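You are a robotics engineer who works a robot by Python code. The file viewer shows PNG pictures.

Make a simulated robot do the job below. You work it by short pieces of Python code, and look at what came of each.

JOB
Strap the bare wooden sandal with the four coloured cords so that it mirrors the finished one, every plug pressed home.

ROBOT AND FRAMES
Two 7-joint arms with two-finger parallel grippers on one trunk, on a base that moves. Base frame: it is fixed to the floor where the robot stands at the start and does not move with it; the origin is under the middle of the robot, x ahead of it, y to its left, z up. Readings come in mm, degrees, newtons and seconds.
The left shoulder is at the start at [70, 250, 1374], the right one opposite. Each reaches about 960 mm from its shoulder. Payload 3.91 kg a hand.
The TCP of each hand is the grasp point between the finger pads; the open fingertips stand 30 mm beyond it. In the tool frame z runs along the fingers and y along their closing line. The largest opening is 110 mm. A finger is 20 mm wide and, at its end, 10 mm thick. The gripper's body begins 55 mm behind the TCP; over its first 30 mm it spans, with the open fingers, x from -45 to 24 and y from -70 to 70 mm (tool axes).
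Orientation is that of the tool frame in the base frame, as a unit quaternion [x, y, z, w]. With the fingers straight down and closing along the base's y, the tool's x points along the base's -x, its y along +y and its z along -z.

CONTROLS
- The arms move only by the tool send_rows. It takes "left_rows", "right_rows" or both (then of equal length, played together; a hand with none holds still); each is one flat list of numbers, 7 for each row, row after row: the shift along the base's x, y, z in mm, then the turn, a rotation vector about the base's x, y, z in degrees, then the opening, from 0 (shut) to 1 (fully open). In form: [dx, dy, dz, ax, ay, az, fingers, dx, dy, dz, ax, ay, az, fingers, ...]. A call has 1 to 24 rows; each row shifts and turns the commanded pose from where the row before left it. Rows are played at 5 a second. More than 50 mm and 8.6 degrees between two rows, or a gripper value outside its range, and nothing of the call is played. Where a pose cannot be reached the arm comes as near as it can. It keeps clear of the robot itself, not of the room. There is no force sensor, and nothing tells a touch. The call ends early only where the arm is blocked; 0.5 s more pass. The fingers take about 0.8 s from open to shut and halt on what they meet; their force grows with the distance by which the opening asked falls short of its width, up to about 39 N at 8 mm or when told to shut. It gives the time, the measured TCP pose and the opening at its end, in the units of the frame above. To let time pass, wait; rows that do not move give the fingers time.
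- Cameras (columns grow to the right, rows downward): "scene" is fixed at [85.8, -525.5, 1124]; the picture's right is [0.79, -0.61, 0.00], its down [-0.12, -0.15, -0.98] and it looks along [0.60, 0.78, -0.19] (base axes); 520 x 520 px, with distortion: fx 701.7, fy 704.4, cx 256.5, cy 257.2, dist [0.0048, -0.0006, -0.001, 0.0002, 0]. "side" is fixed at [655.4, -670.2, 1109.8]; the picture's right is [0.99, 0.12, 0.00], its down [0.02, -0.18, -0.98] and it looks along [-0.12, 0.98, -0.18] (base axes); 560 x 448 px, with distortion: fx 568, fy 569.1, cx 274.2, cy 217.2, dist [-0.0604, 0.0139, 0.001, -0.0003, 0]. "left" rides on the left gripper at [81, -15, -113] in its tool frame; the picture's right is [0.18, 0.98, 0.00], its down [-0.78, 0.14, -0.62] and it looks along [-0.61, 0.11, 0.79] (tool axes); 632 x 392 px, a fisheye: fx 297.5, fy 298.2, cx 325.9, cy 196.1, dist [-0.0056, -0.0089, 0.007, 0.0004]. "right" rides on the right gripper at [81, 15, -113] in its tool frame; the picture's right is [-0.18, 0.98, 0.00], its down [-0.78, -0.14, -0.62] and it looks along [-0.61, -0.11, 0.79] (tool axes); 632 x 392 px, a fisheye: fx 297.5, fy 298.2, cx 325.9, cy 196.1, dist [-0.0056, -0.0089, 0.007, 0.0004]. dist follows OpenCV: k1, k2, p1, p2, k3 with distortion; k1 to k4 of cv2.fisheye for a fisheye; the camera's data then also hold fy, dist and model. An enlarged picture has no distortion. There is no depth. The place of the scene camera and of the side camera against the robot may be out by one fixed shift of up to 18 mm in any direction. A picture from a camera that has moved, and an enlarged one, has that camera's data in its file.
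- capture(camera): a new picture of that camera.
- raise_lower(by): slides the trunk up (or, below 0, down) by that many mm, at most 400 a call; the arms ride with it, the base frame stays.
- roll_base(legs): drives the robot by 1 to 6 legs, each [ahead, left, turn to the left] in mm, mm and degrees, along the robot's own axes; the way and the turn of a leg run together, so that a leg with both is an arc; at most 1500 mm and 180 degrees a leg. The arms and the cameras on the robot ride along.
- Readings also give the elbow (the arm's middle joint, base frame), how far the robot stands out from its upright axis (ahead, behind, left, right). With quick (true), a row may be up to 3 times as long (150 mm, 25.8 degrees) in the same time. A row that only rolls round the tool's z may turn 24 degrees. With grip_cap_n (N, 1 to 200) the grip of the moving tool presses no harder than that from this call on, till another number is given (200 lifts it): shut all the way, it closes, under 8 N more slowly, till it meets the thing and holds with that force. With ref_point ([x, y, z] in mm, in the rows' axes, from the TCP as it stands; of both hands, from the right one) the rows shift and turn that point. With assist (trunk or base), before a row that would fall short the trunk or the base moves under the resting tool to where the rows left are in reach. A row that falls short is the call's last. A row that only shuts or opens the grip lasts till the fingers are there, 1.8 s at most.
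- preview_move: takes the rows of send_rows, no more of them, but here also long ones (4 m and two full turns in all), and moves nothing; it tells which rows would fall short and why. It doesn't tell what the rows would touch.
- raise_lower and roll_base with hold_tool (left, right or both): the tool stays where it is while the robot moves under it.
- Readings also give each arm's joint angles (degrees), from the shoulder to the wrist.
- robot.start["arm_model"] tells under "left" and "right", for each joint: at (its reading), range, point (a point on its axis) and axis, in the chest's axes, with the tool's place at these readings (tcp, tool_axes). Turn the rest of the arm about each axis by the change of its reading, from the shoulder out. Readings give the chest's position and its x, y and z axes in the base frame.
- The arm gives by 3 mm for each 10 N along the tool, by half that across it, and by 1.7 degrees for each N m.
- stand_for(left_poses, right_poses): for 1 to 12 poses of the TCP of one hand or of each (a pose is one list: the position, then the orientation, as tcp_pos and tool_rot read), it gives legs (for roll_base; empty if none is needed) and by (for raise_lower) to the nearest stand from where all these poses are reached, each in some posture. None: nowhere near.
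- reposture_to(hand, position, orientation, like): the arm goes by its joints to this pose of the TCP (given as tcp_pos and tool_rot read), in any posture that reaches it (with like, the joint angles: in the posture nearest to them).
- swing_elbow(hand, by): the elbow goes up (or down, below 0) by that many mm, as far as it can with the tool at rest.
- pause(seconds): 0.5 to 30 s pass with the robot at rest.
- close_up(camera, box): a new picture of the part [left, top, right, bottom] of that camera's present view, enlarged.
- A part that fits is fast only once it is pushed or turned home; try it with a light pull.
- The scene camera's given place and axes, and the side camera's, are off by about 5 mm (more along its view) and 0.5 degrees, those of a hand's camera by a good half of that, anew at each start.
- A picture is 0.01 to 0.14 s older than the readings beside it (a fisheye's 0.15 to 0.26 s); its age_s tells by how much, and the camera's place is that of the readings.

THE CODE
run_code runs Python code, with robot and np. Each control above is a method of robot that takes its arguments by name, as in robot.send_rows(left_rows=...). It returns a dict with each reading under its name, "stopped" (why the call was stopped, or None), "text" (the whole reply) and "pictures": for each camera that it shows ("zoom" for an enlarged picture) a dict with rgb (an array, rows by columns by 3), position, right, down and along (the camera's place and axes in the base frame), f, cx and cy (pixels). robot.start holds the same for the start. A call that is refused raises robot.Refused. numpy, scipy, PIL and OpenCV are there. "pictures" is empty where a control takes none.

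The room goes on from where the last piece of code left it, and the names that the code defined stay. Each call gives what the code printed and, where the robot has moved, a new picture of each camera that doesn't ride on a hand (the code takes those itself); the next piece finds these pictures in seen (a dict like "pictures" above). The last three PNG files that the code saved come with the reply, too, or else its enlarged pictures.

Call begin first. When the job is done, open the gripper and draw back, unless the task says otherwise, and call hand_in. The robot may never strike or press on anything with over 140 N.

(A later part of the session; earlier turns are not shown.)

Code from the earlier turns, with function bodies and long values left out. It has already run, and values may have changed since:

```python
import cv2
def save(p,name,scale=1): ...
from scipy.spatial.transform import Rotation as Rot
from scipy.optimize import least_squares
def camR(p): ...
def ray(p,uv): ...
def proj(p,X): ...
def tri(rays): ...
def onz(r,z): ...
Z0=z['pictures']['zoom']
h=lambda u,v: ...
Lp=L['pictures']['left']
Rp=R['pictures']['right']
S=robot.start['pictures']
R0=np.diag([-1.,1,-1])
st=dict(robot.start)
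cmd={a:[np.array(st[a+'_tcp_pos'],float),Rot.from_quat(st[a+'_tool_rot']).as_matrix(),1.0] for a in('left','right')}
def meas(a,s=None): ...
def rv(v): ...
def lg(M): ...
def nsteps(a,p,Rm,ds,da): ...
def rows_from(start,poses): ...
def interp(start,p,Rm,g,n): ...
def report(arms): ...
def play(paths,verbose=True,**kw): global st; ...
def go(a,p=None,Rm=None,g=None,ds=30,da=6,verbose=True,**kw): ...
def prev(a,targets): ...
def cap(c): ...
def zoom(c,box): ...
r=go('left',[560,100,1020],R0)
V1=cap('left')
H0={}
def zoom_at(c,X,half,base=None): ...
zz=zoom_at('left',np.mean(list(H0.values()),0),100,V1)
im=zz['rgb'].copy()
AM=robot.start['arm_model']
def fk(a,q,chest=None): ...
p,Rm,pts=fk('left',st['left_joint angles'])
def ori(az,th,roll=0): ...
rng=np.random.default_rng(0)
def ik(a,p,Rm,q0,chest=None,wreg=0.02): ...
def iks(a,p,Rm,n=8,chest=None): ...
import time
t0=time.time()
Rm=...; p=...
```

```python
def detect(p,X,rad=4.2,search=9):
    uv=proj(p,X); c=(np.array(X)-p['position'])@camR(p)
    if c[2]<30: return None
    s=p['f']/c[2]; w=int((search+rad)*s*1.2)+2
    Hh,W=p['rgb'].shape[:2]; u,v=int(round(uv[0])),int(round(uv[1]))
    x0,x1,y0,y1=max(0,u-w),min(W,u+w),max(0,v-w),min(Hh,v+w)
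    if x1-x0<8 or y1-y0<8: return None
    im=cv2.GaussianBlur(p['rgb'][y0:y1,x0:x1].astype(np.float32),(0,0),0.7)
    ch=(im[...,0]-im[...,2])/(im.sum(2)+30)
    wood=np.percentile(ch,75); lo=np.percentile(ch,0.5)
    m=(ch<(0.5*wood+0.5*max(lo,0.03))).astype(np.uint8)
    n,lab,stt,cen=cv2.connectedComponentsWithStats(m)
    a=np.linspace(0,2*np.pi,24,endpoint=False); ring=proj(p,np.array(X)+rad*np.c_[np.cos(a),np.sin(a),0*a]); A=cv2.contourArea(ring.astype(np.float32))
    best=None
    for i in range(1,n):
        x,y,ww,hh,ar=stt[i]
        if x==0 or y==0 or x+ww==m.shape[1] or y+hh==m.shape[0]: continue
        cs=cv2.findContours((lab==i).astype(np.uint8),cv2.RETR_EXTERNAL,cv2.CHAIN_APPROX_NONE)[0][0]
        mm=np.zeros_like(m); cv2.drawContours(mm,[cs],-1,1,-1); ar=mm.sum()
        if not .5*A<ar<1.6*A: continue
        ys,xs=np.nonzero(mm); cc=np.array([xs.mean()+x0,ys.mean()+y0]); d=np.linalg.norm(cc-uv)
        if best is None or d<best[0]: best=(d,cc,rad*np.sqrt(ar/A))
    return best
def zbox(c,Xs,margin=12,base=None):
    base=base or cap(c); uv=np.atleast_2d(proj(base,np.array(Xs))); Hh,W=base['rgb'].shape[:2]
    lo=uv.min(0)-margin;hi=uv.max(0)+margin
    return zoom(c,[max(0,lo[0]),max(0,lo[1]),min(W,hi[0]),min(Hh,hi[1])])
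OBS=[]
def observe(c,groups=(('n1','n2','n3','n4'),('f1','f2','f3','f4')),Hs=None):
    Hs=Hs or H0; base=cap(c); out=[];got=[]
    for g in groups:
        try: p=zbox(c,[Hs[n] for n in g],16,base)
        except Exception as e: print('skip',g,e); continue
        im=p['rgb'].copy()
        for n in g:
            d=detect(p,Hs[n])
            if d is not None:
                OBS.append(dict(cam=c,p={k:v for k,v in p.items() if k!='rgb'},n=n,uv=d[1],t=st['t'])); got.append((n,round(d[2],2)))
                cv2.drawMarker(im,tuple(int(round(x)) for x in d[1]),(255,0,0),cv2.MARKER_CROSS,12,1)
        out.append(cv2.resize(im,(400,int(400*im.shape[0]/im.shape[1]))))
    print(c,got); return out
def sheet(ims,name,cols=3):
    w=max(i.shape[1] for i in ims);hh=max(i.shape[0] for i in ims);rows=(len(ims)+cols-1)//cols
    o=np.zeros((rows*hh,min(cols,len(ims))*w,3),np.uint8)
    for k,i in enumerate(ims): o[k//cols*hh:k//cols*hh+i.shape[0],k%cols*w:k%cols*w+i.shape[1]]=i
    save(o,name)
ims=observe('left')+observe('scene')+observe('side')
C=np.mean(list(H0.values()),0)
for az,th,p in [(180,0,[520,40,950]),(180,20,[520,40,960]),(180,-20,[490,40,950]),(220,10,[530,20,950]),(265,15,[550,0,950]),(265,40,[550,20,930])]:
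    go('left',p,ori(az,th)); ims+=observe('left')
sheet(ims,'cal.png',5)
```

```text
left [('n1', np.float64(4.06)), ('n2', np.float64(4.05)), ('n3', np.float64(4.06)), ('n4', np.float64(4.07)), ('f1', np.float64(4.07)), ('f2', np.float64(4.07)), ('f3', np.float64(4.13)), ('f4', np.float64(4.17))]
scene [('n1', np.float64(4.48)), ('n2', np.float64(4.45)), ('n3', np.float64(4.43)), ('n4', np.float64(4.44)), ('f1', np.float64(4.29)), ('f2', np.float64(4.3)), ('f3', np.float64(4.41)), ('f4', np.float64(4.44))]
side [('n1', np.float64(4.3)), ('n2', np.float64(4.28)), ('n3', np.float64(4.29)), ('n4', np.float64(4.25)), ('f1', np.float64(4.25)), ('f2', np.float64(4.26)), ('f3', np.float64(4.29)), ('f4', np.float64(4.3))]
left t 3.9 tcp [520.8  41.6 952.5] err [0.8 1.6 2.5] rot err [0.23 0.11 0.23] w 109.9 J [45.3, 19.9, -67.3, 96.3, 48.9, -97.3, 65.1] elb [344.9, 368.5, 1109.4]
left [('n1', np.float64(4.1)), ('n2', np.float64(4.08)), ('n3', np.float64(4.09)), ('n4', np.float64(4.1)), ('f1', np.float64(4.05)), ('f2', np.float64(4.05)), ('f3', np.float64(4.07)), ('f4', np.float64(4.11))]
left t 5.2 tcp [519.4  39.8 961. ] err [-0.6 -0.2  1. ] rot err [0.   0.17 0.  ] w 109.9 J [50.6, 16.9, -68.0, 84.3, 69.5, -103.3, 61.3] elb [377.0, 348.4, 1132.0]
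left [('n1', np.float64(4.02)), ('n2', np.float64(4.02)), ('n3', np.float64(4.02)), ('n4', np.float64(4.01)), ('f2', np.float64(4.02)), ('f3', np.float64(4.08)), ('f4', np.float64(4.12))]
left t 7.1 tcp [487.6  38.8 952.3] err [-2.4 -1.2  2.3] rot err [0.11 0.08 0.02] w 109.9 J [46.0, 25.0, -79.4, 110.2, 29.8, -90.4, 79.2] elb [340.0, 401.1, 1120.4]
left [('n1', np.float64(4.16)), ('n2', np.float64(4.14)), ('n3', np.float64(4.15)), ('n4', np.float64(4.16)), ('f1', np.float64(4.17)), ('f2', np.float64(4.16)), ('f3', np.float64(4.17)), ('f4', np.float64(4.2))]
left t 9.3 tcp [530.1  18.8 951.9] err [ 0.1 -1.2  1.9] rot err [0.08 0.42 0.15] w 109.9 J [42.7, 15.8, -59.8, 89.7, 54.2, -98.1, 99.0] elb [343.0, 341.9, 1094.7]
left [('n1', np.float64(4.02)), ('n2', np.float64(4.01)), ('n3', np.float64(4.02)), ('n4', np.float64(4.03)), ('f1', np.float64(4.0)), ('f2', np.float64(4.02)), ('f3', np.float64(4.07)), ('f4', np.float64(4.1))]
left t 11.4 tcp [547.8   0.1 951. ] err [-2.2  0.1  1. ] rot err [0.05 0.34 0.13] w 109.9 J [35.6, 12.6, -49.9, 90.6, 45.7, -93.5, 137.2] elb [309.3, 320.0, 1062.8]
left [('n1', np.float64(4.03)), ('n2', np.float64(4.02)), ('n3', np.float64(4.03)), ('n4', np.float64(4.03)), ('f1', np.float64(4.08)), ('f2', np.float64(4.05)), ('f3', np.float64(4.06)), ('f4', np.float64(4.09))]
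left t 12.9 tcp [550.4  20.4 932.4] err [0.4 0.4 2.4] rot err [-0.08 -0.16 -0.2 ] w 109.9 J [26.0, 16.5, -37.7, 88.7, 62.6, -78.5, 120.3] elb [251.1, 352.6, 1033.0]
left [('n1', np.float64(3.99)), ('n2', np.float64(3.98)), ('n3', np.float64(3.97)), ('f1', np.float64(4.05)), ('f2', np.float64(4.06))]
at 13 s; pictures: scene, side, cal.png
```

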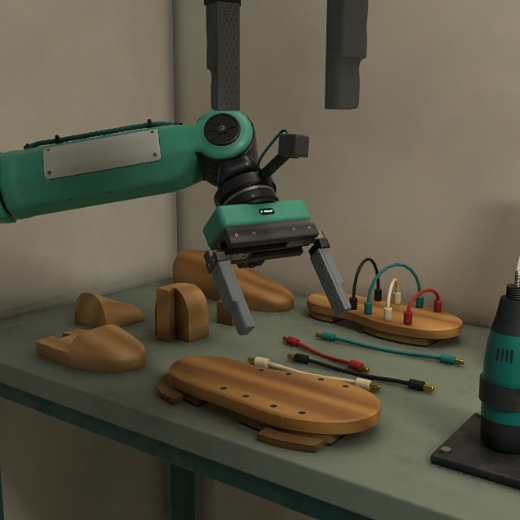

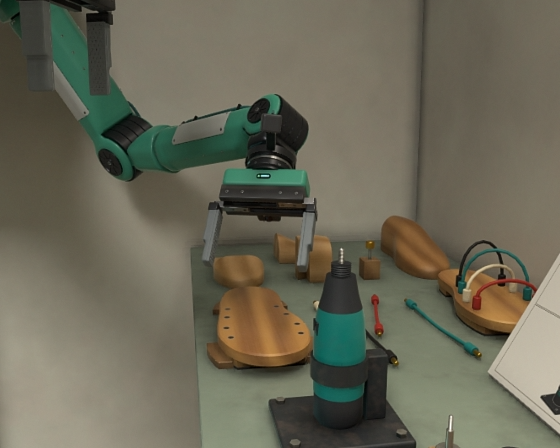

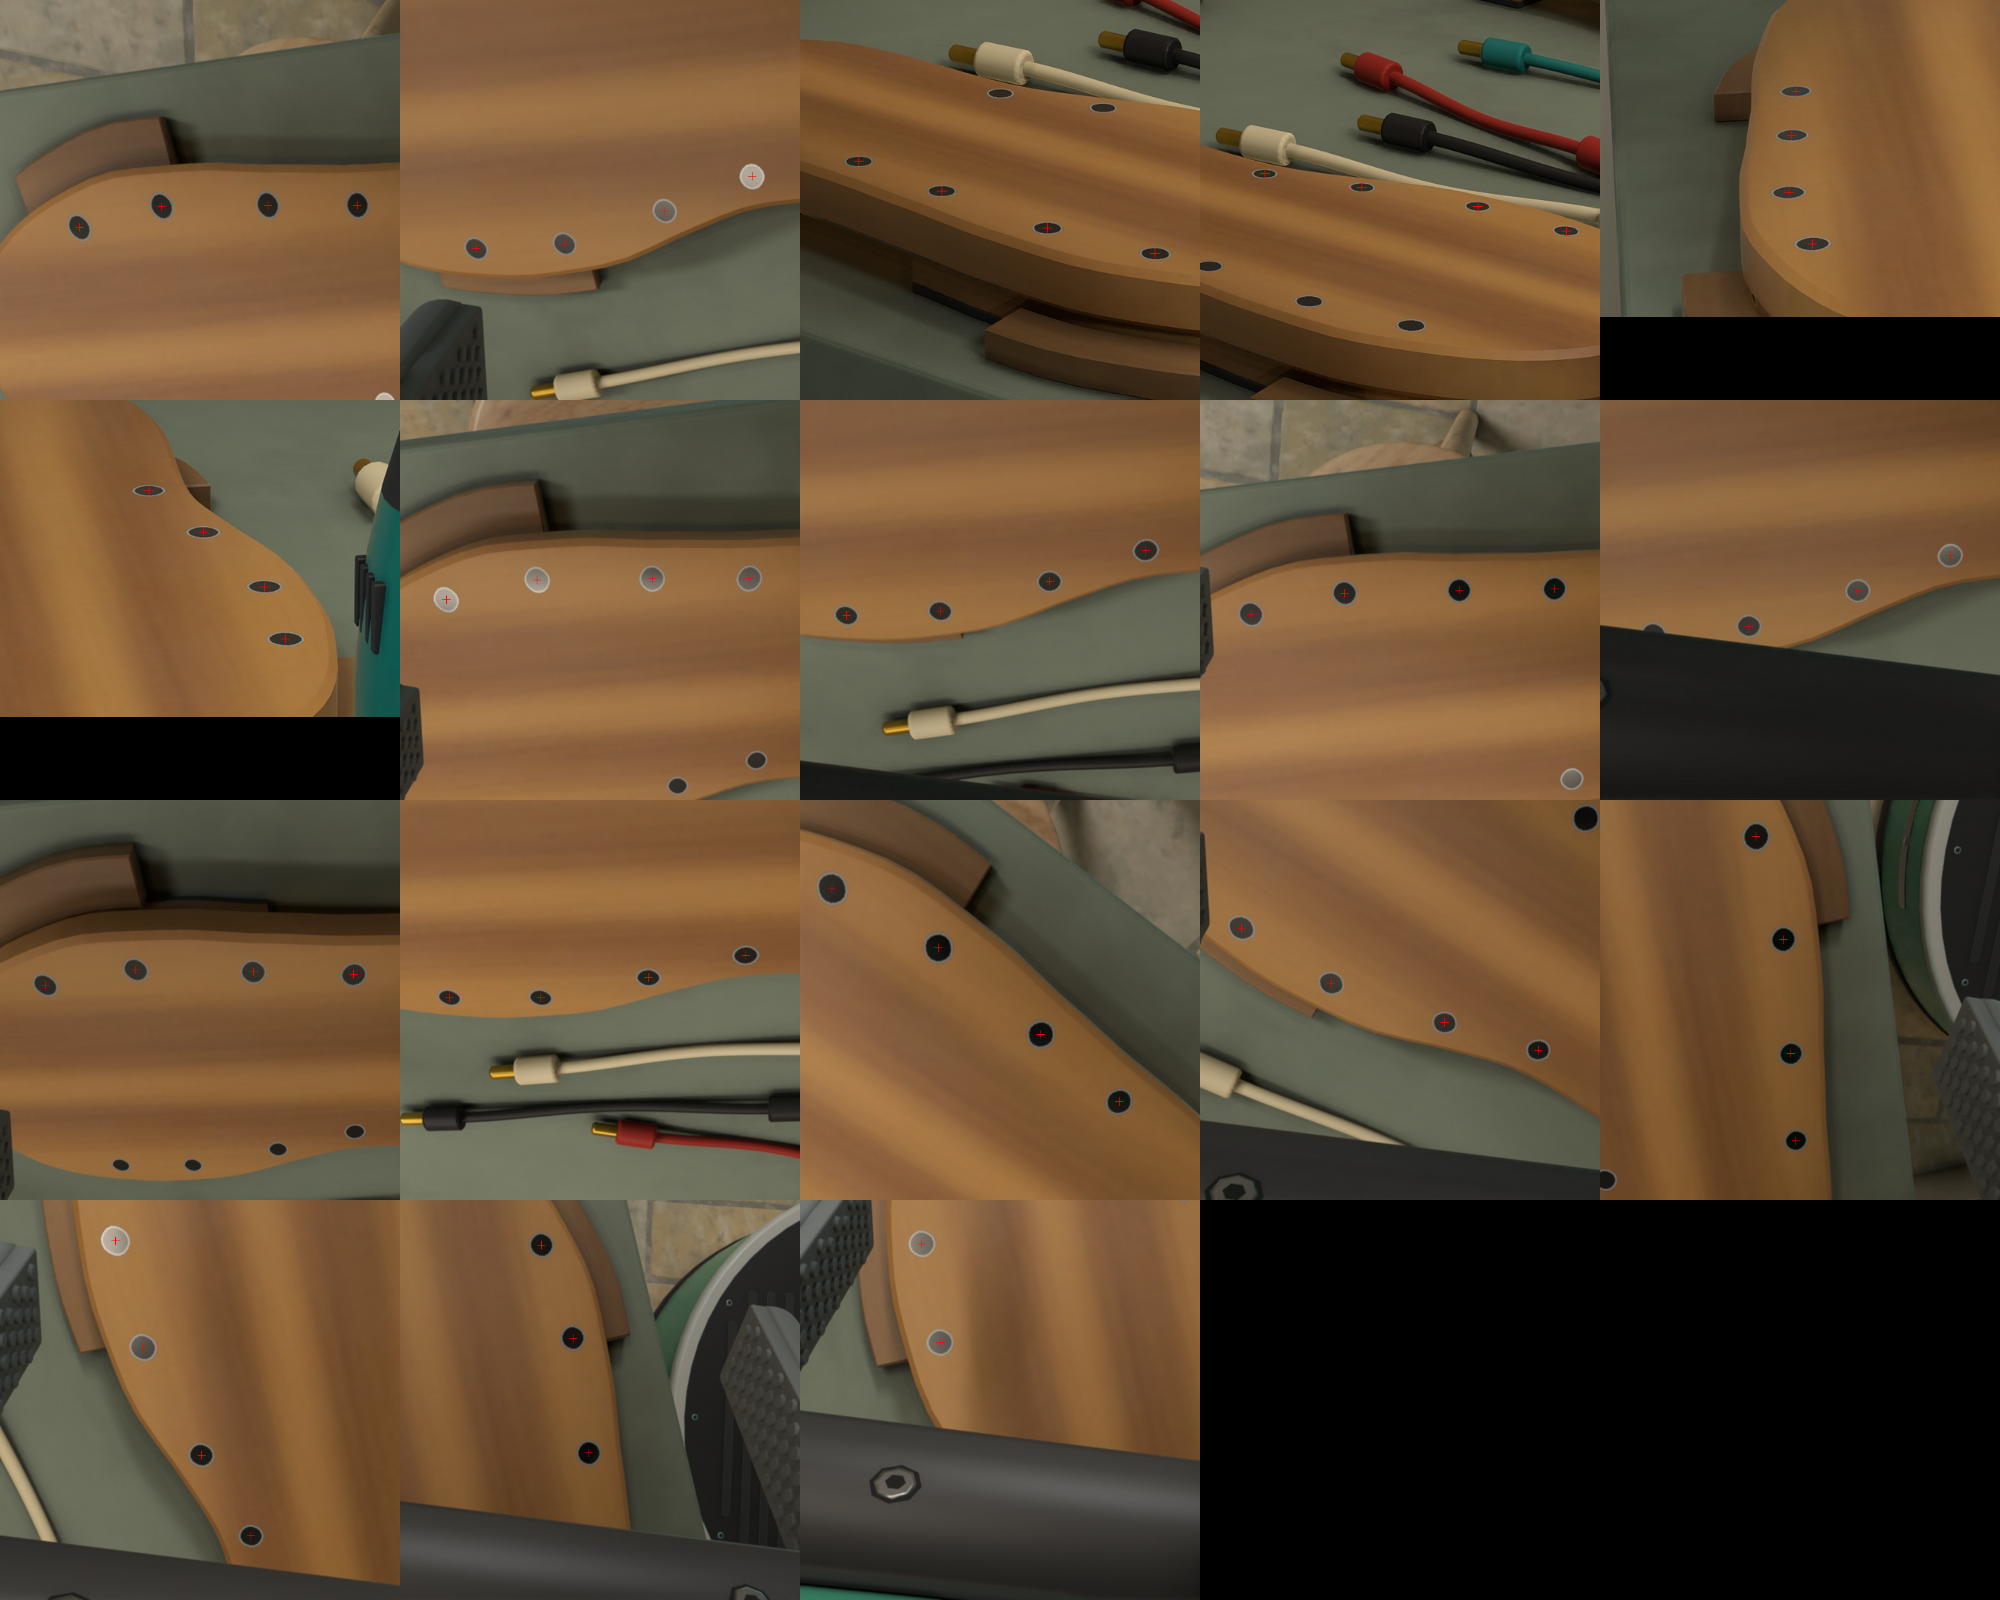

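```python
NAMES=list(H0)
def corr(p,d):
    q=dict(p); Rc=camR(p); R2=Rc@rv(d[3:6]); q['position']=np.array(p['position'],float)+Rc@d[:3]
    q['right'],q['down'],q['along']=R2.T; return q
def pproj(p,X):
    c=(X-p['position'])@np.array([p['right'],p['down'],p['along']]).T
    return np.array([c[0]/c[2]*p['f']+p['cx'],c[1]/c[2]*p['f']+p['cy']]),c[2]
def bundle(OBS,perview=True):
    cams=sorted({o['cam'] for o in OBS}); views=sorted({(o['cam'],o['t']) for o in OBS if o['cam'] in('left','right')})
    def un(x):
        Hs={n:np.r_[x[2*i:2*i+2],x[16]] for i,n in enumerate(NAMES)}
        D={c:x[17+6*i:23+6*i] for i,c in enumerate(cams)}; k=17+6*len(cams)
        V={v:x[k+6*i:k+6*i+6] for i,v in enumerate(views)}
        return Hs,D,V
    def f(x):
        Hs,D,V=un(x); r=[]; cache={}
        for o in OBS:
            k=id(o['p']) if False else (o['cam'],o['t'],o['p']['cx'],o['p']['cy'])
            if k not in cache: cache[k]=corr(o['p'],D[o['cam']]+V.get((o['cam'],o['t']),0))
            uv,dep=pproj(cache[k],Hs[o['n']]); r+=list((uv-o['uv'])*dep/o['p']['f']/0.08)
        for c in cams: r+=list(D[c]/(np.array([3,3,3,.3,.3,.3]) if c in('left','right') else np.array([12,12,12,.5,.5,.5])))
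        for v in views: r+=list(V[v]/np.array([.4,.4,.4,.08,.08,.08]))
        return np.array(r)
    x0=np.r_[np.array([H0[n][:2] for n in NAMES]).ravel(),843,np.zeros(6*(len(cams)+len(views)))]
    r=least_squares(f,x0); Hs,D,V=un(r.x)
    print('rms mm',np.sqrt(np.mean(r.fun[:2*len(OBS)]**2))*.08)
    sd=np.sqrt(np.diag(np.linalg.inv(r.jac.T@r.jac))); print('sd',sd[:17+6*len(cams)])
    return Hs,D,V
HS,DC,VV=bundle(OBS)
for n in HS: print(n,HS[n])
print(DC)
for v in VV: print(v,VV[v])
```

```text
rms mm 0.03558668439087257
sd [0.41 0.48 0.4  0.43 0.41 0.42 0.43 0.46 0.44 0.43 0.42 0.4  0.4  0.4  0.41 0.45 0.88 0.58 0.56 1.05 0.07 0.1  0.12 2.01 1.06 3.1  0.05 0.15 0.05 1.93 1.06
 3.08 0.05 0.15 0.05]
n1 [524.31 -34.   826.93]
n2 [512.27  -3.62 826.93]
n3 [505.07  34.52 826.93]
n4 [499.27  66.74 826.93]
f1 [608.9   -9.41 826.93]
f2 [601.43  22.29 826.93]
f3 [583.24  57.22 826.93]
f4 [566.13  86.12 826.93]
{'left': array([ 4.32,  2.45, -2.86,  0.11, -0.18,  0.16]), 'scene': array([ 1.63, 10.6 ,  2.61, -0.2 , -0.23, -0.16]), 'side': array([  3.95,  12.92, -10.82,   0.13,  -0.12,   0.13])}
('left', 2.7) [ 0.23 -0.42  0.88 -0.01  0.18 -0.1 ]
('left', 3.9) [ 0.52  0.68 -0.31 -0.1   0.05 -0.01]
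('left', 5.2) [-0.84 -0.52  0.43  0.08 -0.13 -0.04]
('left', 7.1) [ 0.07  0.34 -0.66  0.15  0.04 -0.03]
('left', 9.3) [ 0.32  0.19  0.17 -0.09 -0.07  0.06]
('left', 11.4) [-0.31 -0.4  -0.59  0.02 -0.12  0.22]
('left', 12.9) [ 0.09  0.17  0.03 -0.04  0.03 -0.08]
at 13 s; pictures: none, as the robot has not moved
```

```python
H0={n:HS[n].copy() for n in HS}
def ccap(c): return corr(cap(c),DC[c])
def czoom(c,Xs,margin=12):
    base=ccap(c); return corr(zbox(c,np.atleast_2d(Xs),margin,base),DC[c])
def T(a,x,pose=None):
    p,Rm=pose or meas(a); return p+np.array(x,float)@Rm.T
def line(im,p,Xs,col=(255,0,0),closed=False,s=1):
    uv=(np.atleast_2d(proj(p,Xs))+.5)*s-.5
    cv2.polylines(im,[np.round(uv*16).astype(np.int32)],closed,col,1,cv2.LINE_AA,4)
def up(p,s): return cv2.resize(p['rgb'],None,fx=s,fy=s,interpolation=cv2.INTER_CUBIC)
def draw_fingers(im,p,a,s=1):
    w=st[a+'_gripper_width']/2
    for sg in(1,-1):
        line(im,p,T(a,[[10,sg*w,0],[10,sg*w,30],[-10,sg*w,30],[-10,sg*w,0]]),(255,255,0),s=s)
        line(im,p,T(a,[[10,sg*w,30],[10,sg*(w+10),30],[-10,sg*(w+10),30],[-10,sg*w,30]]),(0,255,255),s=s)
go('left',[560,40,900],ori(265,20),g=0.22)
robot.pause(seconds=0.5)
st=robot.pause(seconds=0.5); report(['left'])
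ims=[]
for c,m in(('scene',45),('side',45),('left',55)):
    p=czoom(c,T('left',[0,0,15]),m); im=up(p,1.5); draw_fingers(im,p,'left',1.5); ims.append(im)
sheet(ims,'f.png',2)
```

```text
left t 14.2 tcp [558.5  38.7 901.7] err [-1.5 -1.3  1.7] rot err [-0.12  0.5  -0.11] w 24.5 J [31.6, 16.3, -46.7, 86.1, 49.4, -85.1, 128.4] elb [286.0, 348.6, 1050.8]
left t 15.2 tcp [558.2  38.7 901.7] err [-1.8 -1.3  1.7] rot err [-0.2   0.43 -0.09] w 24.5 J [31.6, 16.4, -46.7, 86.1, 49.4, -85.1, 128.3] elb [286.0, 348.6, 1050.8]
at 15 s; pictures: scene, side, f.png
```

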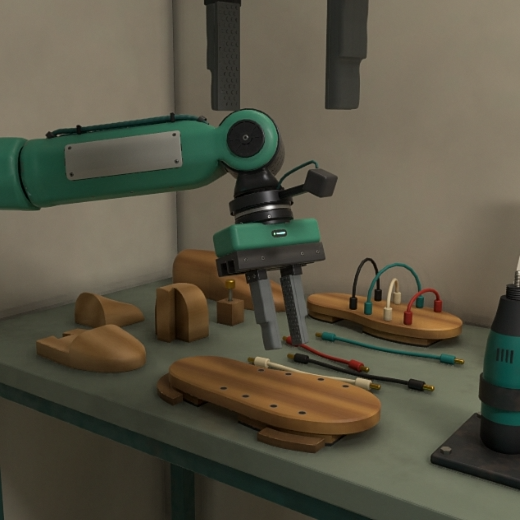

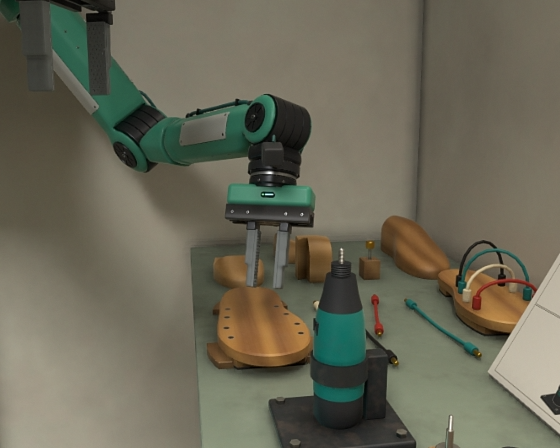

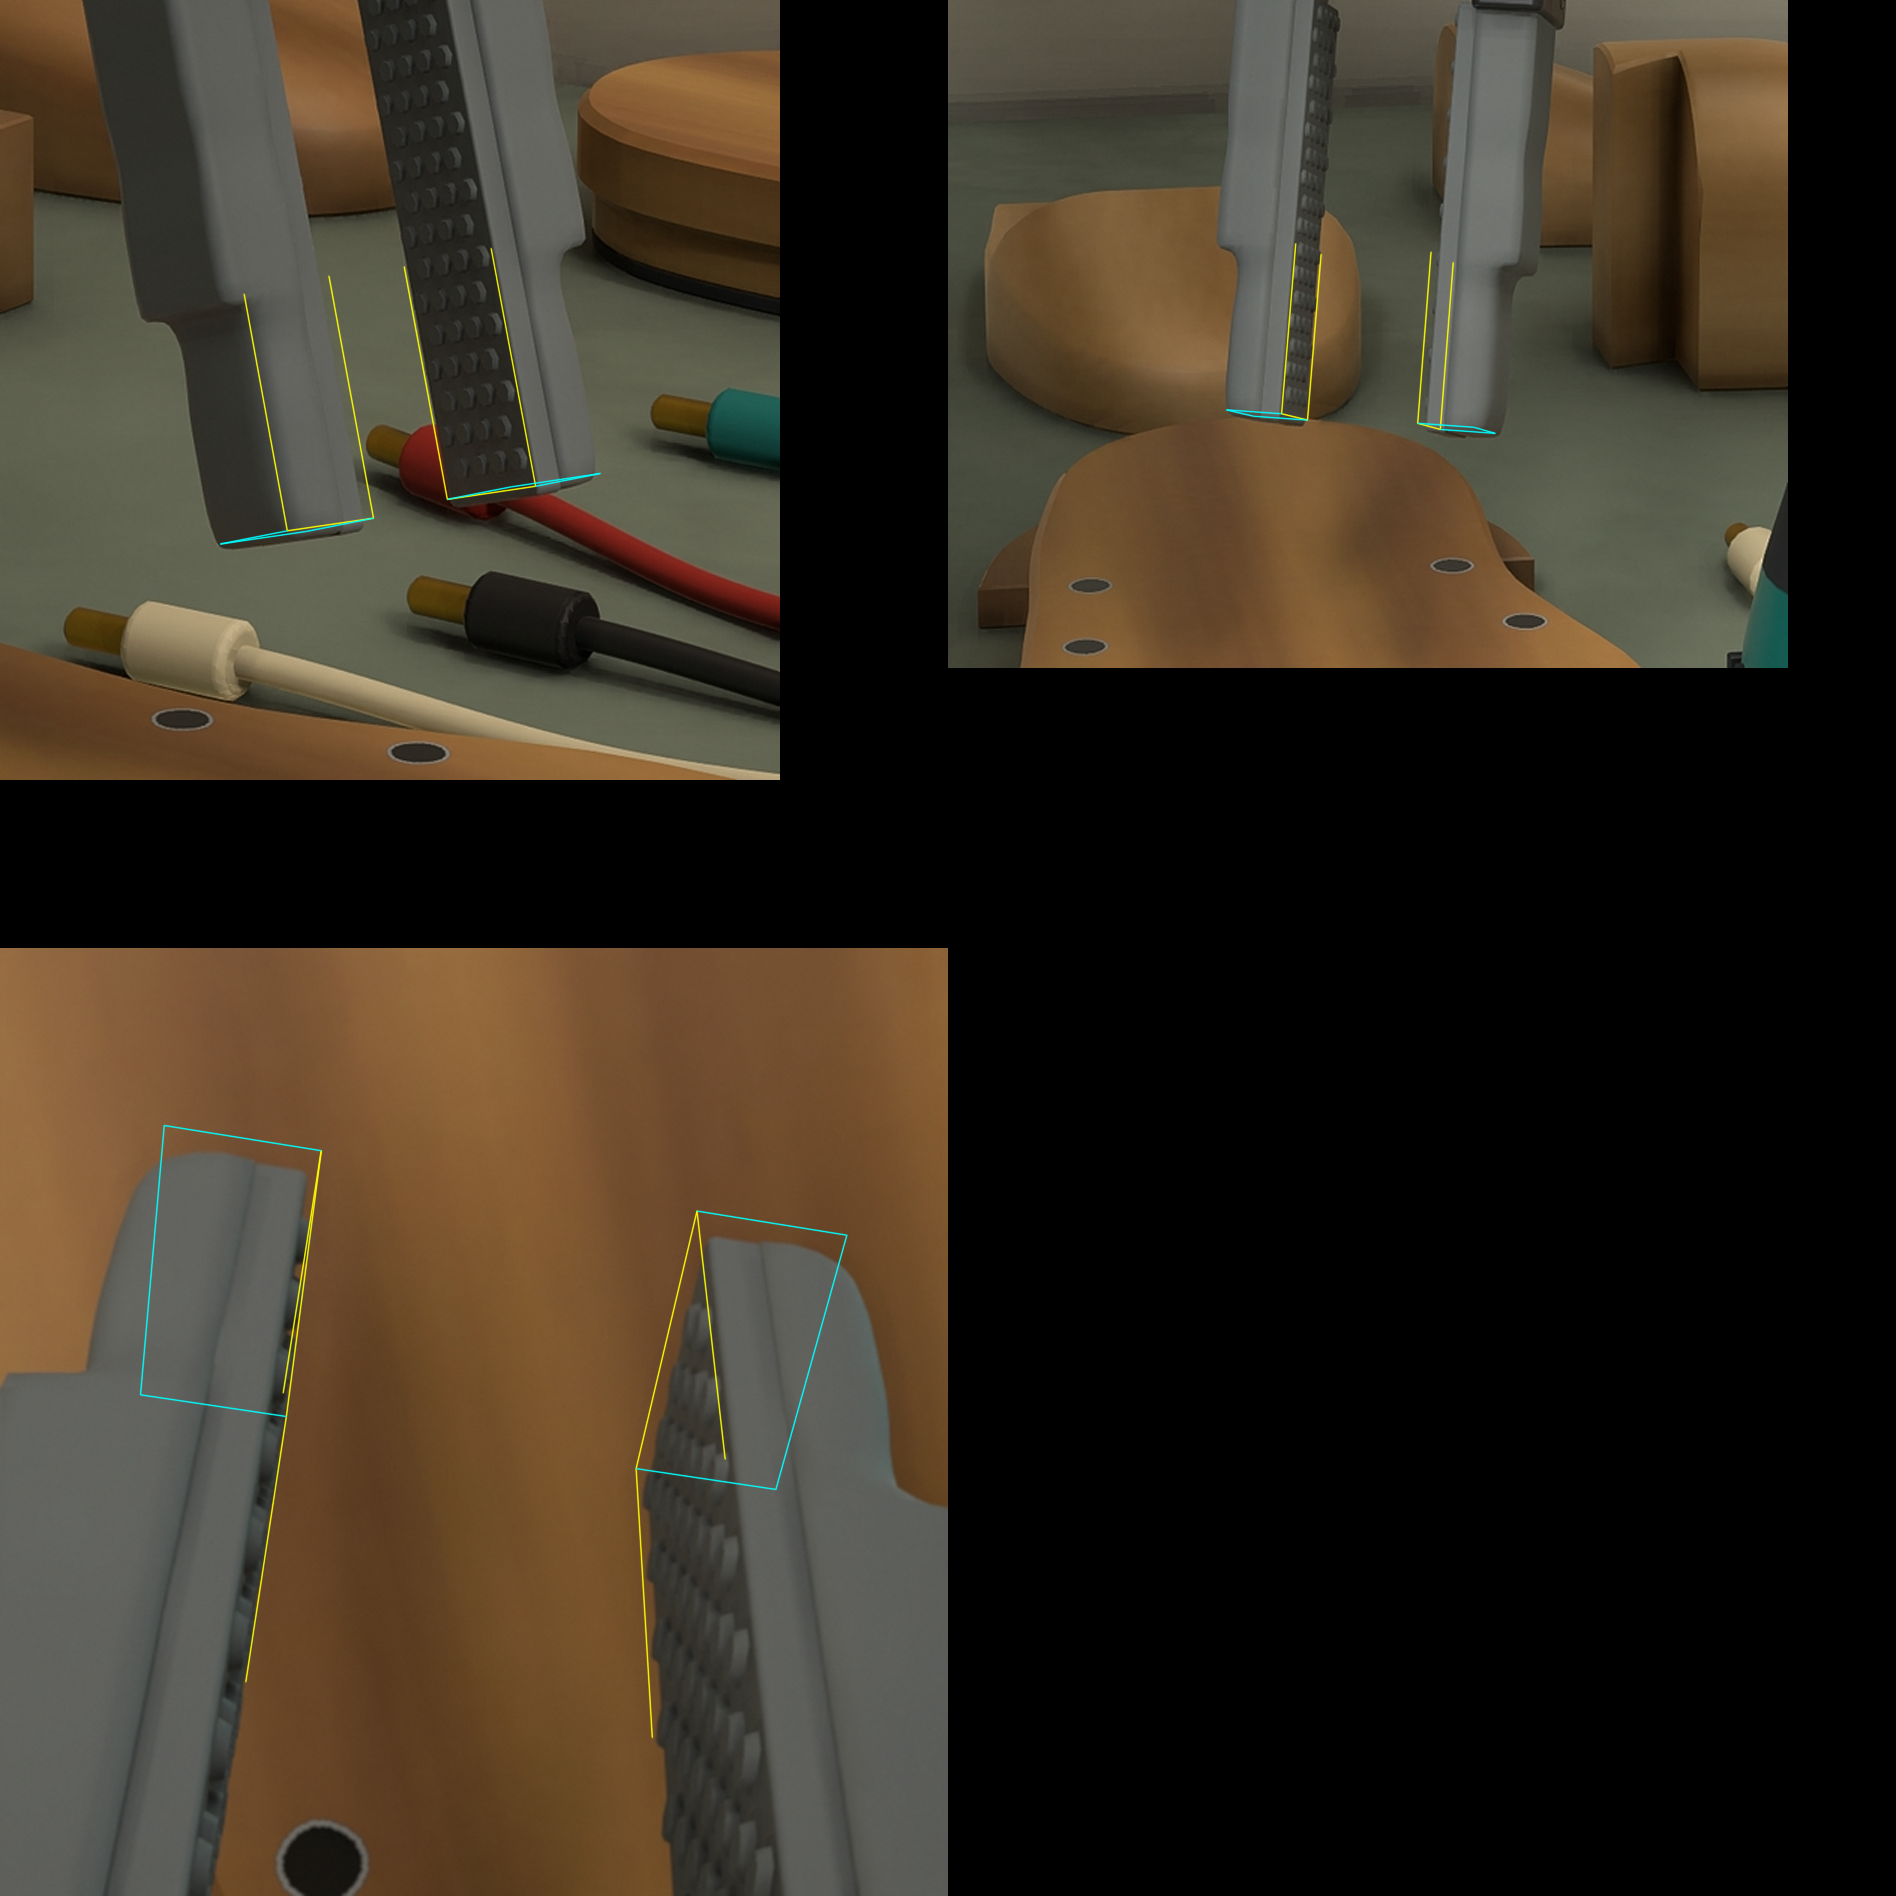

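```python
go('left',[600,100,930],ori(265,10))
go('left',[690,130,900],ori(265,5),g=1.0)
V=ccap('left'); save(V,'l.png',2)
Z0c=corr(Z0,DC['scene'])
PL={}
for n,a in [('cL',(187,279)),('cR',(341,310)),('kL',(245,272)),('kR',(421,313)),('rL',(233,246)),('rR',(331,283)),('tL',(287,239)),('tR',(469,274))]:
    PL[n]=onz(ray(Z0c,a),801); print(n,PL[n])
```

```text
left t 16.1 tcp [599.5  97.8 929.1] err [-0.5 -2.2 -0.9] rot err [-0.23  0.21 -0.14] w 24.5 J [37.5, 19.1, -47.1, 84.3, 47.2, -92.3, 127.2] elb [316.3, 367.4, 1078.1]
left t 17.4 tcp [688.8 130.5 901.9] err [-1.2  0.5  1.9] rot err [ 0.06  0.18 -0.2 ] w 109.9 J [46.6, 13.7, -48.8, 60.9, 45.2, -86.9, 116.2] elb [363.8, 332.8, 1113.6]
cL [628.  162.5 801. ]
cR [680.41  31.89 801.  ]
kL [679.38 146.01 801.  ]
kR [725.76 -10.71 801.  ]
rL [718.72 208.24 801.  ]
rR [718.98  80.71 801.  ]
tL [774.12 193.4  801.  ]
tR [830.96  24.12 801.  ]
at 17 s; pictures: scene, side, l.png
```

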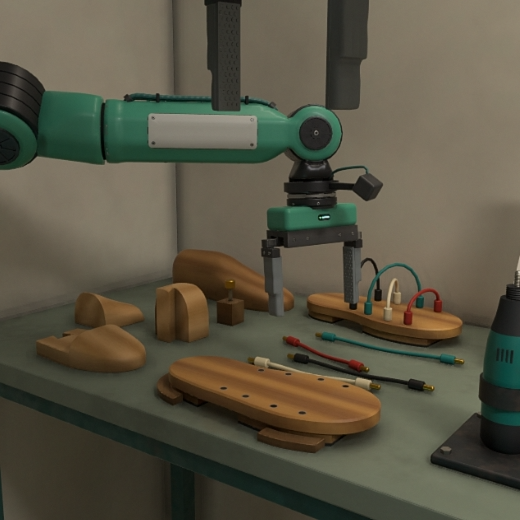

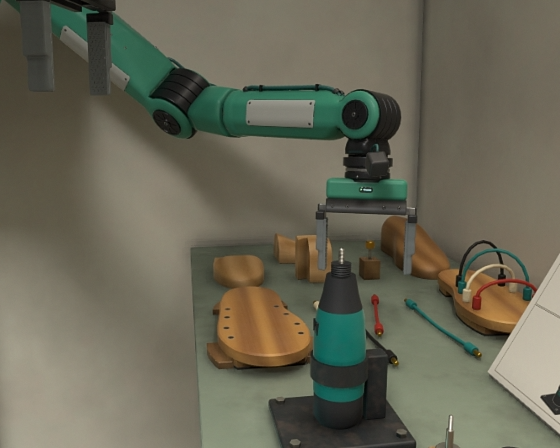

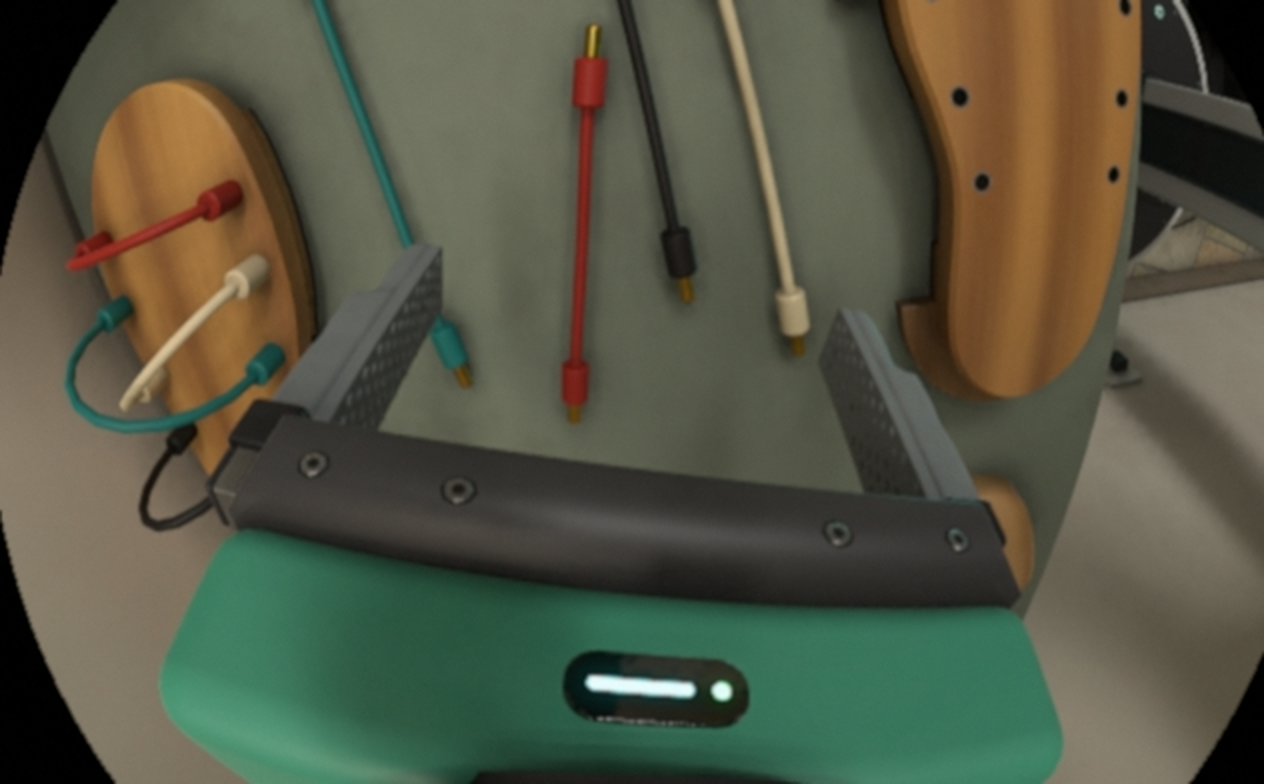

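```python
from scipy.ndimage import map_coordinates
DIM=dict(rb=6.5,Lb=18.,rp=3.,Lp=12.,ch=1.0)
def frame(d):
    d=d/np.linalg.norm(d); a=np.cross(d,[0,0,1.] if abs(d[2])<.9 else [1.,0,0]);a/=np.linalg.norm(a); return d,a,np.cross(d,a)
def sil(p,S,d,D=None):
    """outline samples of a plug with shoulder centre S and pin direction d: 3D points and parts"""
    D=D or DIM; d=d/np.linalg.norm(d); v=S-p['position']; 
    e=np.cross(d,v); e/=np.linalg.norm(e); n=np.cross(e,d); n/=np.linalg.norm(n)   # n: away from the camera
    if n@v<0:n=-n
    dist=v@n; pts=[];out=[];part=[]
    for r,ss,nm in((D['rb'],-np.linspace(D['ch']+1,D['Lb']-D['ch']-1,10),'b'),(D['rp'],np.linspace(1.5,D['Lp']-1.5,8),'p')):
        k=r/dist
        for sg in(1,-1):
            o=sg*e*np.sqrt(1-k*k)-n*k
            for s in ss: pts.append(S+d*s+r*o);out.append(o);part.append(nm)
    ax=v@d/np.linalg.norm(v)   # >0: pin points away
    def arc(s,r,sgn,side,angs,nm):
        for a in np.radians(angs):
            o=side*n*np.cos(a)+e*np.sin(a)
            cands=[(s,r-D['ch']),(s-sgn*D['ch'],r)]
            vv=S+d*s-p['position']; vv/=np.linalg.norm(vv); nn=sgn*d-(sgn*d@vv)*vv
            sc=[(d*c[0]+o*c[1])@nn for c in cands]; c=cands[int(np.argmax(sc))]
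            pts.append(S+d*c[0]+c[1]*o); out.append(sgn*d); part.append(nm)
    sd=1 if ax>0 else -1
    arc(D['Lp'],D['rp'],1,sd,[-30,-15,0,15,30],'t')
    arc(0,D['rb'],1,sd,[-58,-46,46,58],'s')
    arc(-D['Lb'],D['rb'],-1,-sd,[-58,-46,46,58],'e')
    return np.array(pts),np.array(out),np.array(part)
def draw_plug(im,p,S,d,s=1,col=(0,255,0),D=None):
    P,_,_=sil(p,S,d,D)
    for u,v in (proj(p,P)+.5)*s-.5: cv2.circle(im,(int(round(u*16)),int(round(v*16))),20,col,-1,cv2.LINE_AA,4)
def edges(p,S,d,rng_mm,D=None,parts='bptse'):
    P,O,part=sil(p,S,d,D); uv=proj(p,P); nn=proj(p,P+.5*O)-uv; nn/=np.linalg.norm(nn,axis=1)[:,None]
    sc=p['f']/((S-p['position'])@p['along'])
    if 'lab' not in p: p['lab']=cv2.GaussianBlur(cv2.cvtColor(p['rgb'].astype(np.float32)/255,cv2.COLOR_RGB2Lab),(0,0),1.0)
    ts=np.arange(-rng_mm*sc,rng_mm*sc+.01,.25); res=[]
    for i in range(len(P)):
        if part[i] not in parts: continue
        q=uv[i]+ts[:,None]*nn[i]
        if q.min()<2 or q[:,0].max()>p['rgb'].shape[1]-3 or q[:,1].max()>p['rgb'].shape[0]-3: continue
        val=np.array([map_coordinates(p['lab'][...,c],[q[:,1],q[:,0]],order=1) for c in range(3)]).T*[.6,1,1]
        g=np.linalg.norm(np.gradient(val,axis=0),axis=1)*4; g=np.convolve(g,np.ones(5)/5,'same')
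        j=int(np.argmax(g*np.exp(-.5*(ts/(rng_mm*sc))**2)))
        if 2<j<len(ts)-3 and g[j]>.5: res.append((i,q[j],nn[i],sc))
    return res
def fit_plug(ps,S,d,ranges=(2.5,1.5,.8,.6),dims=False,parts=None,prior=(5,15),fixz=None):
    S=np.array(S,float);d=np.array(d,float);d/=np.linalg.norm(d);D=dict(DIM); S0=S.copy();d0=d.copy()
    parts=parts or ['bptse']*len(ps)
    for rg in ranges:
        E=[edges(p,S,d,rg,D,pt) for p,pt in zip(ps,parts)]; _,a,b=frame(d)
        def un(x):
            DD=dict(D)
            if dims: DD.update(rb=D['rb']+x[5],Lb=D['Lb']+x[6],rp=D['rp']+x[7],Lp=D['Lp']+x[8])
            dd=d+np.radians(x[3])*a+np.radians(x[4])*b
            return S+x[:3],dd/np.linalg.norm(dd),DD
        def f(x):
            s,dd,DD=un(x); r=[]
            for p,e in zip(ps,E):
                uv=proj(p,sil(p,s,dd,DD)[0]); r+=[(uv[i]-q)@n/sc for i,q,n,sc in e]
            r+=list((s-S0)/prior[0]*.15)+list(np.degrees(dd-d0)/prior[1]*.15)
            if fixz is not None: r+=[(s[2]-fixz)*1,dd[2]*15]
            return np.array(r)
        r=least_squares(f,np.zeros(9 if dims else 5),loss='cauchy',f_scale=max(.15,rg/5),diff_step=None,x_scale=1.0); S,d,D=un(r.x)
    n=sum(len(e) for e in E); rr=np.abs(r.fun[:n])
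    print('fit S',S,'d',d.round(3),'n',[len(e) for e in E],'inl',int((rr<.25).sum()),'med',np.median(rr).round(2),({k:round(float(v),2) for k,v in D.items()} if dims else ''))
    return S,d
def show_fit(ps,S,d,name='fit.png',a=None,size=640,extra=None):
    ims=[]
    for p in ps:
        s=size/p['rgb'].shape[1]; im=up(p,s); draw_plug(im,p,S,d,s)
        if a: draw_fingers(im,p,a,s)
        if extra: extra(im,p,s)
        ims.append(im)
    if name: sheet(ims,name,3)
    return ims
allims=[];PP={}
for n,uv,d in [('rR',(590,82),[0,-1,0]),('rL',(575,383),[0,1,0]),('cL',(792,312),[-.3,.95,0]),('kL',(678,252),[-.3,.95,0]),('tL',(449,346),[-.3,.95,0])]:
    X,e=tri([ray(V,h(*uv)),ray(Z0c,dict(rR=(331,283),rL=(233,246),cL=(187,279),kL=(245,272),tL=(287,239))[n])]); print(n,X,e)
    d=np.array(d,float); ps=[czoom('left',X,30),czoom('scene',X,22)]
    S_,d_=fit_plug(ps,X+9*d,d,dims=True); PP[n]=(S_,d_); allims+=show_fit(ps,S_,d_,None,size=480)
sheet(allims,'fit.png',4)
```

```text
rR [710.54  72.06 805.31] [0.39, 0.39]
fit S [710.65  62.9  804.32] d [-0.01 -1.    0.  ] n [49, 43] inl 83 med 0.03 {'rb': 6.0, 'Lb': 19.03, 'rp': 2.98, 'Lp': 11.26, 'ch': 1.0}
rL [711.45 198.4  804.51] [0.99, 0.99]
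fit S [711.81 210.82 803.98] d [ 0.01  1.   -0.  ] n [46, 40] inl 76 med 0.04 {'rb': 6.02, 'Lb': 19.98, 'rp': 2.94, 'Lp': 11.06, 'ch': 1.0}
cL [623.46 156.67 803.61] [0.04, 0.04]
fit S [618.74 168.55 804.24] d [-0.34  0.94  0.  ] n [39, 43] inl 73 med 0.03 {'rb': 6.12, 'Lb': 24.52, 'rp': 2.94, 'Lp': 10.94, 'ch': 1.0}
kL [672.57 136.05 804.64] [1.55, 1.55]
fit S [669.48 146.47 804.29] d [-0.29  0.96 -0.  ] n [43, 39] inl 74 med 0.04 {'rb': 5.98, 'Lb': 22.88, 'rp': 2.93, 'Lp': 12.47, 'ch': 1.0}
tL [766.67 183.64 804.56] [1.37, 1.37]
fit S [763.5  194.14 804.11] d [-0.33  0.95 -0.  ] n [44, 38] inl 77 med 0.02 {'rb': 6.02, 'Lb': 21.69, 'rp': 2.93, 'Lp': 11.0, 'ch': 1.0}
at 17 s; pictures: fit.png
```

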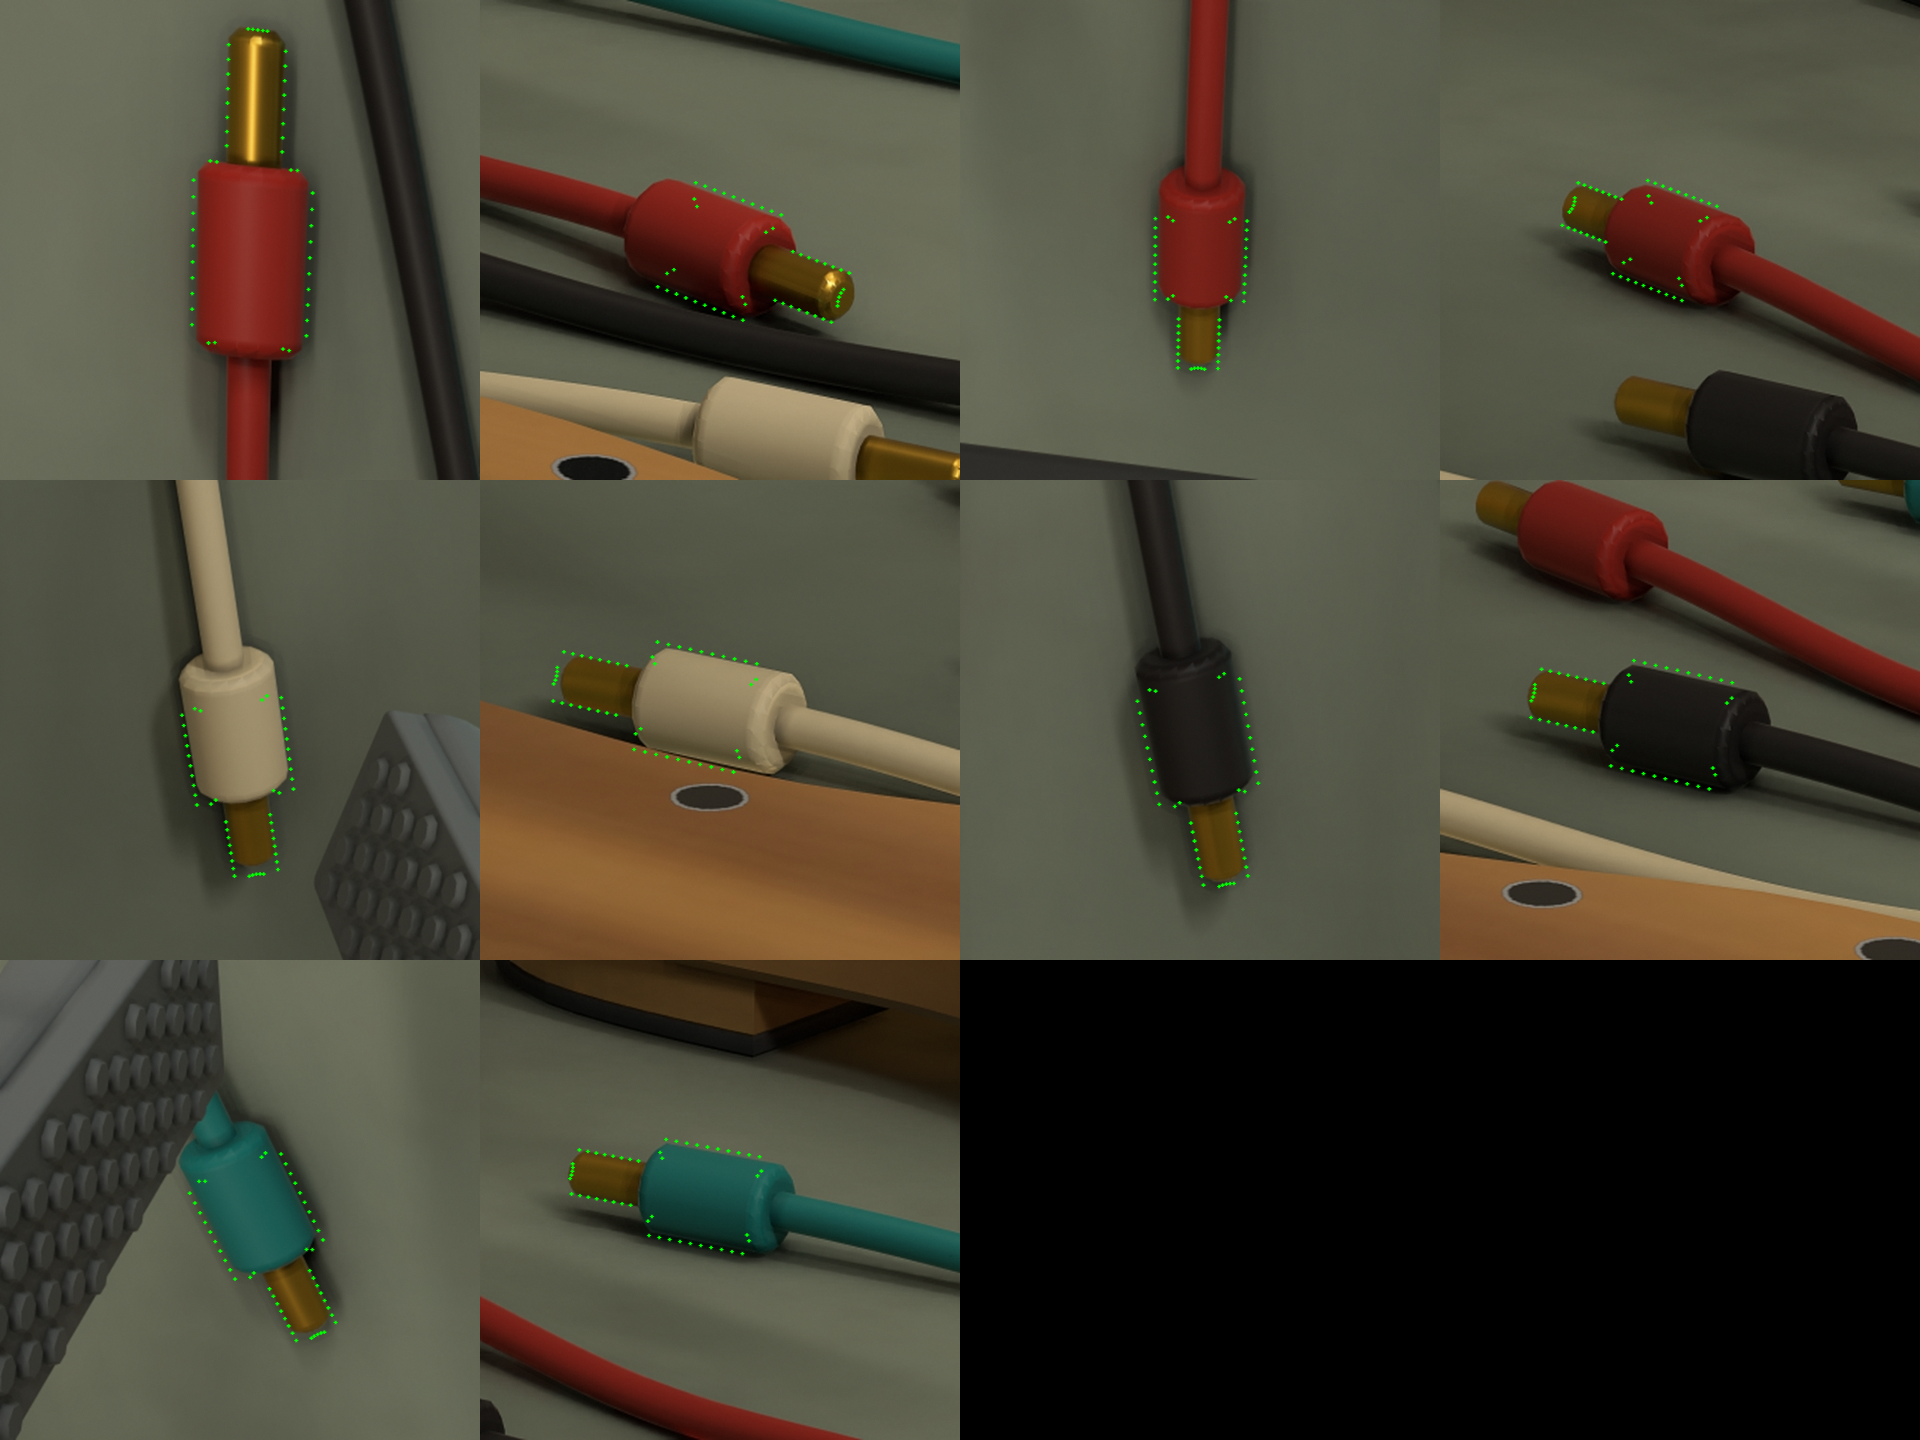

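```python
def sil(p,S,d,D=None):
    D=D or DIM; d=d/np.linalg.norm(d); v=S-p['position']
    e=np.cross(d,v); e/=np.linalg.norm(e); n=np.cross(e,d); n/=np.linalg.norm(n)
    if n@v<0:n=-n
    dist=v@n; pts=[];out=[];part=[]
    ax=v@d/np.linalg.norm(v); hid=max(0,ax/np.sqrt(1-ax*ax))*5.2
    for r,ss,nm in((D['rb'],-np.linspace(D['ch']+1,D['Lb']-D['ch']-1,10),'b'),(D['rp'],np.linspace(min(1+hid,D['Lp']-3),D['Lp']-1.8,8),'p')):
        k=r/dist
        for sg in(1,-1):
            o=sg*e*np.sqrt(1-k*k)-n*k
            for s in ss: pts.append(S+d*s+r*o);out.append(o);part.append(nm)
    def arc(s,r,sgn,angs,nm):
        vv=S+d*s-p['position']; vv/=np.linalg.norm(vv); nn=sgn*d-(sgn*d@vv)*vv; side=np.sign(n@nn) or 1
        for a in np.radians(angs):
            o=side*n*np.cos(a)+e*np.sin(a)
            cands=[(s,r-D['ch']),(s-sgn*D['ch'],r)]
            sc=[(d*c[0]+o*c[1])@nn for c in cands]; c=cands[int(np.argmax(sc))]
            pts.append(S+d*c[0]+c[1]*o); out.append(sgn*d); part.append(nm)
    arc(D['Lp'],D['rp'],1,[-30,-15,0,15,30],'t')
    arc(0,D['rb'],1,[-55,-43,43,55],'s')
    arc(-D['Lb'],D['rb'],-1,[-55,-43,43,55],'e')
    return np.array(pts),np.array(out),np.array(part)
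DIM.update(rb=6.,Lb=20.,rp=2.97,Lp=14.)
allims=[]
for n in PP:
    S_,d_=PP[n]; X=S_-5*d_; ps=[czoom('left',X,30),czoom('scene',X,22)]
    S_,d_=fit_plug(ps,S_-1.5*d_,d_,dims=True); PP[n]=(S_,d_); allims+=show_fit(ps,S_,d_,None,size=400)
sheet(allims,'fit.png',4)
```

```text
fit S [710.64  63.02 804.33] d [-0.01 -1.   -0.  ] n [45, 46] inl 79 med 0.03 {'rb': 5.99, 'Lb': 19.82, 'rp': 2.96, 'Lp': 11.39, 'ch': 1.0}
fit S [711.76 207.02 804.01] d [ 0.01  1.   -0.  ] n [44, 44] inl 83 med 0.03 {'rb': 6.02, 'Lb': 18.43, 'rp': 2.95, 'Lp': 13.35, 'ch': 1.0}
fit S [619.89 165.3  804.24] d [-0.34  0.94  0.01] n [30, 26] inl 52 med 0.03 {'rb': 6.14, 'Lb': 18.74, 'rp': 2.96, 'Lp': 957.76, 'ch': 1.0}
fit S [670.28 143.81 804.29] d [-0.29  0.96  0.  ] n [44, 42] inl 83 med 0.02 {'rb': 5.99, 'Lb': 17.91, 'rp': 2.93, 'Lp': 13.18, 'ch': 1.0}
fit S [764.4  191.44 804.11] d [-0.32  0.95 -0.  ] n [45, 41] inl 86 med 0.02 {'rb': 6.03, 'Lb': 18.37, 'rp': 2.94, 'Lp': 13.26, 'ch': 1.0}
at 17 s; pictures: fit.png
```

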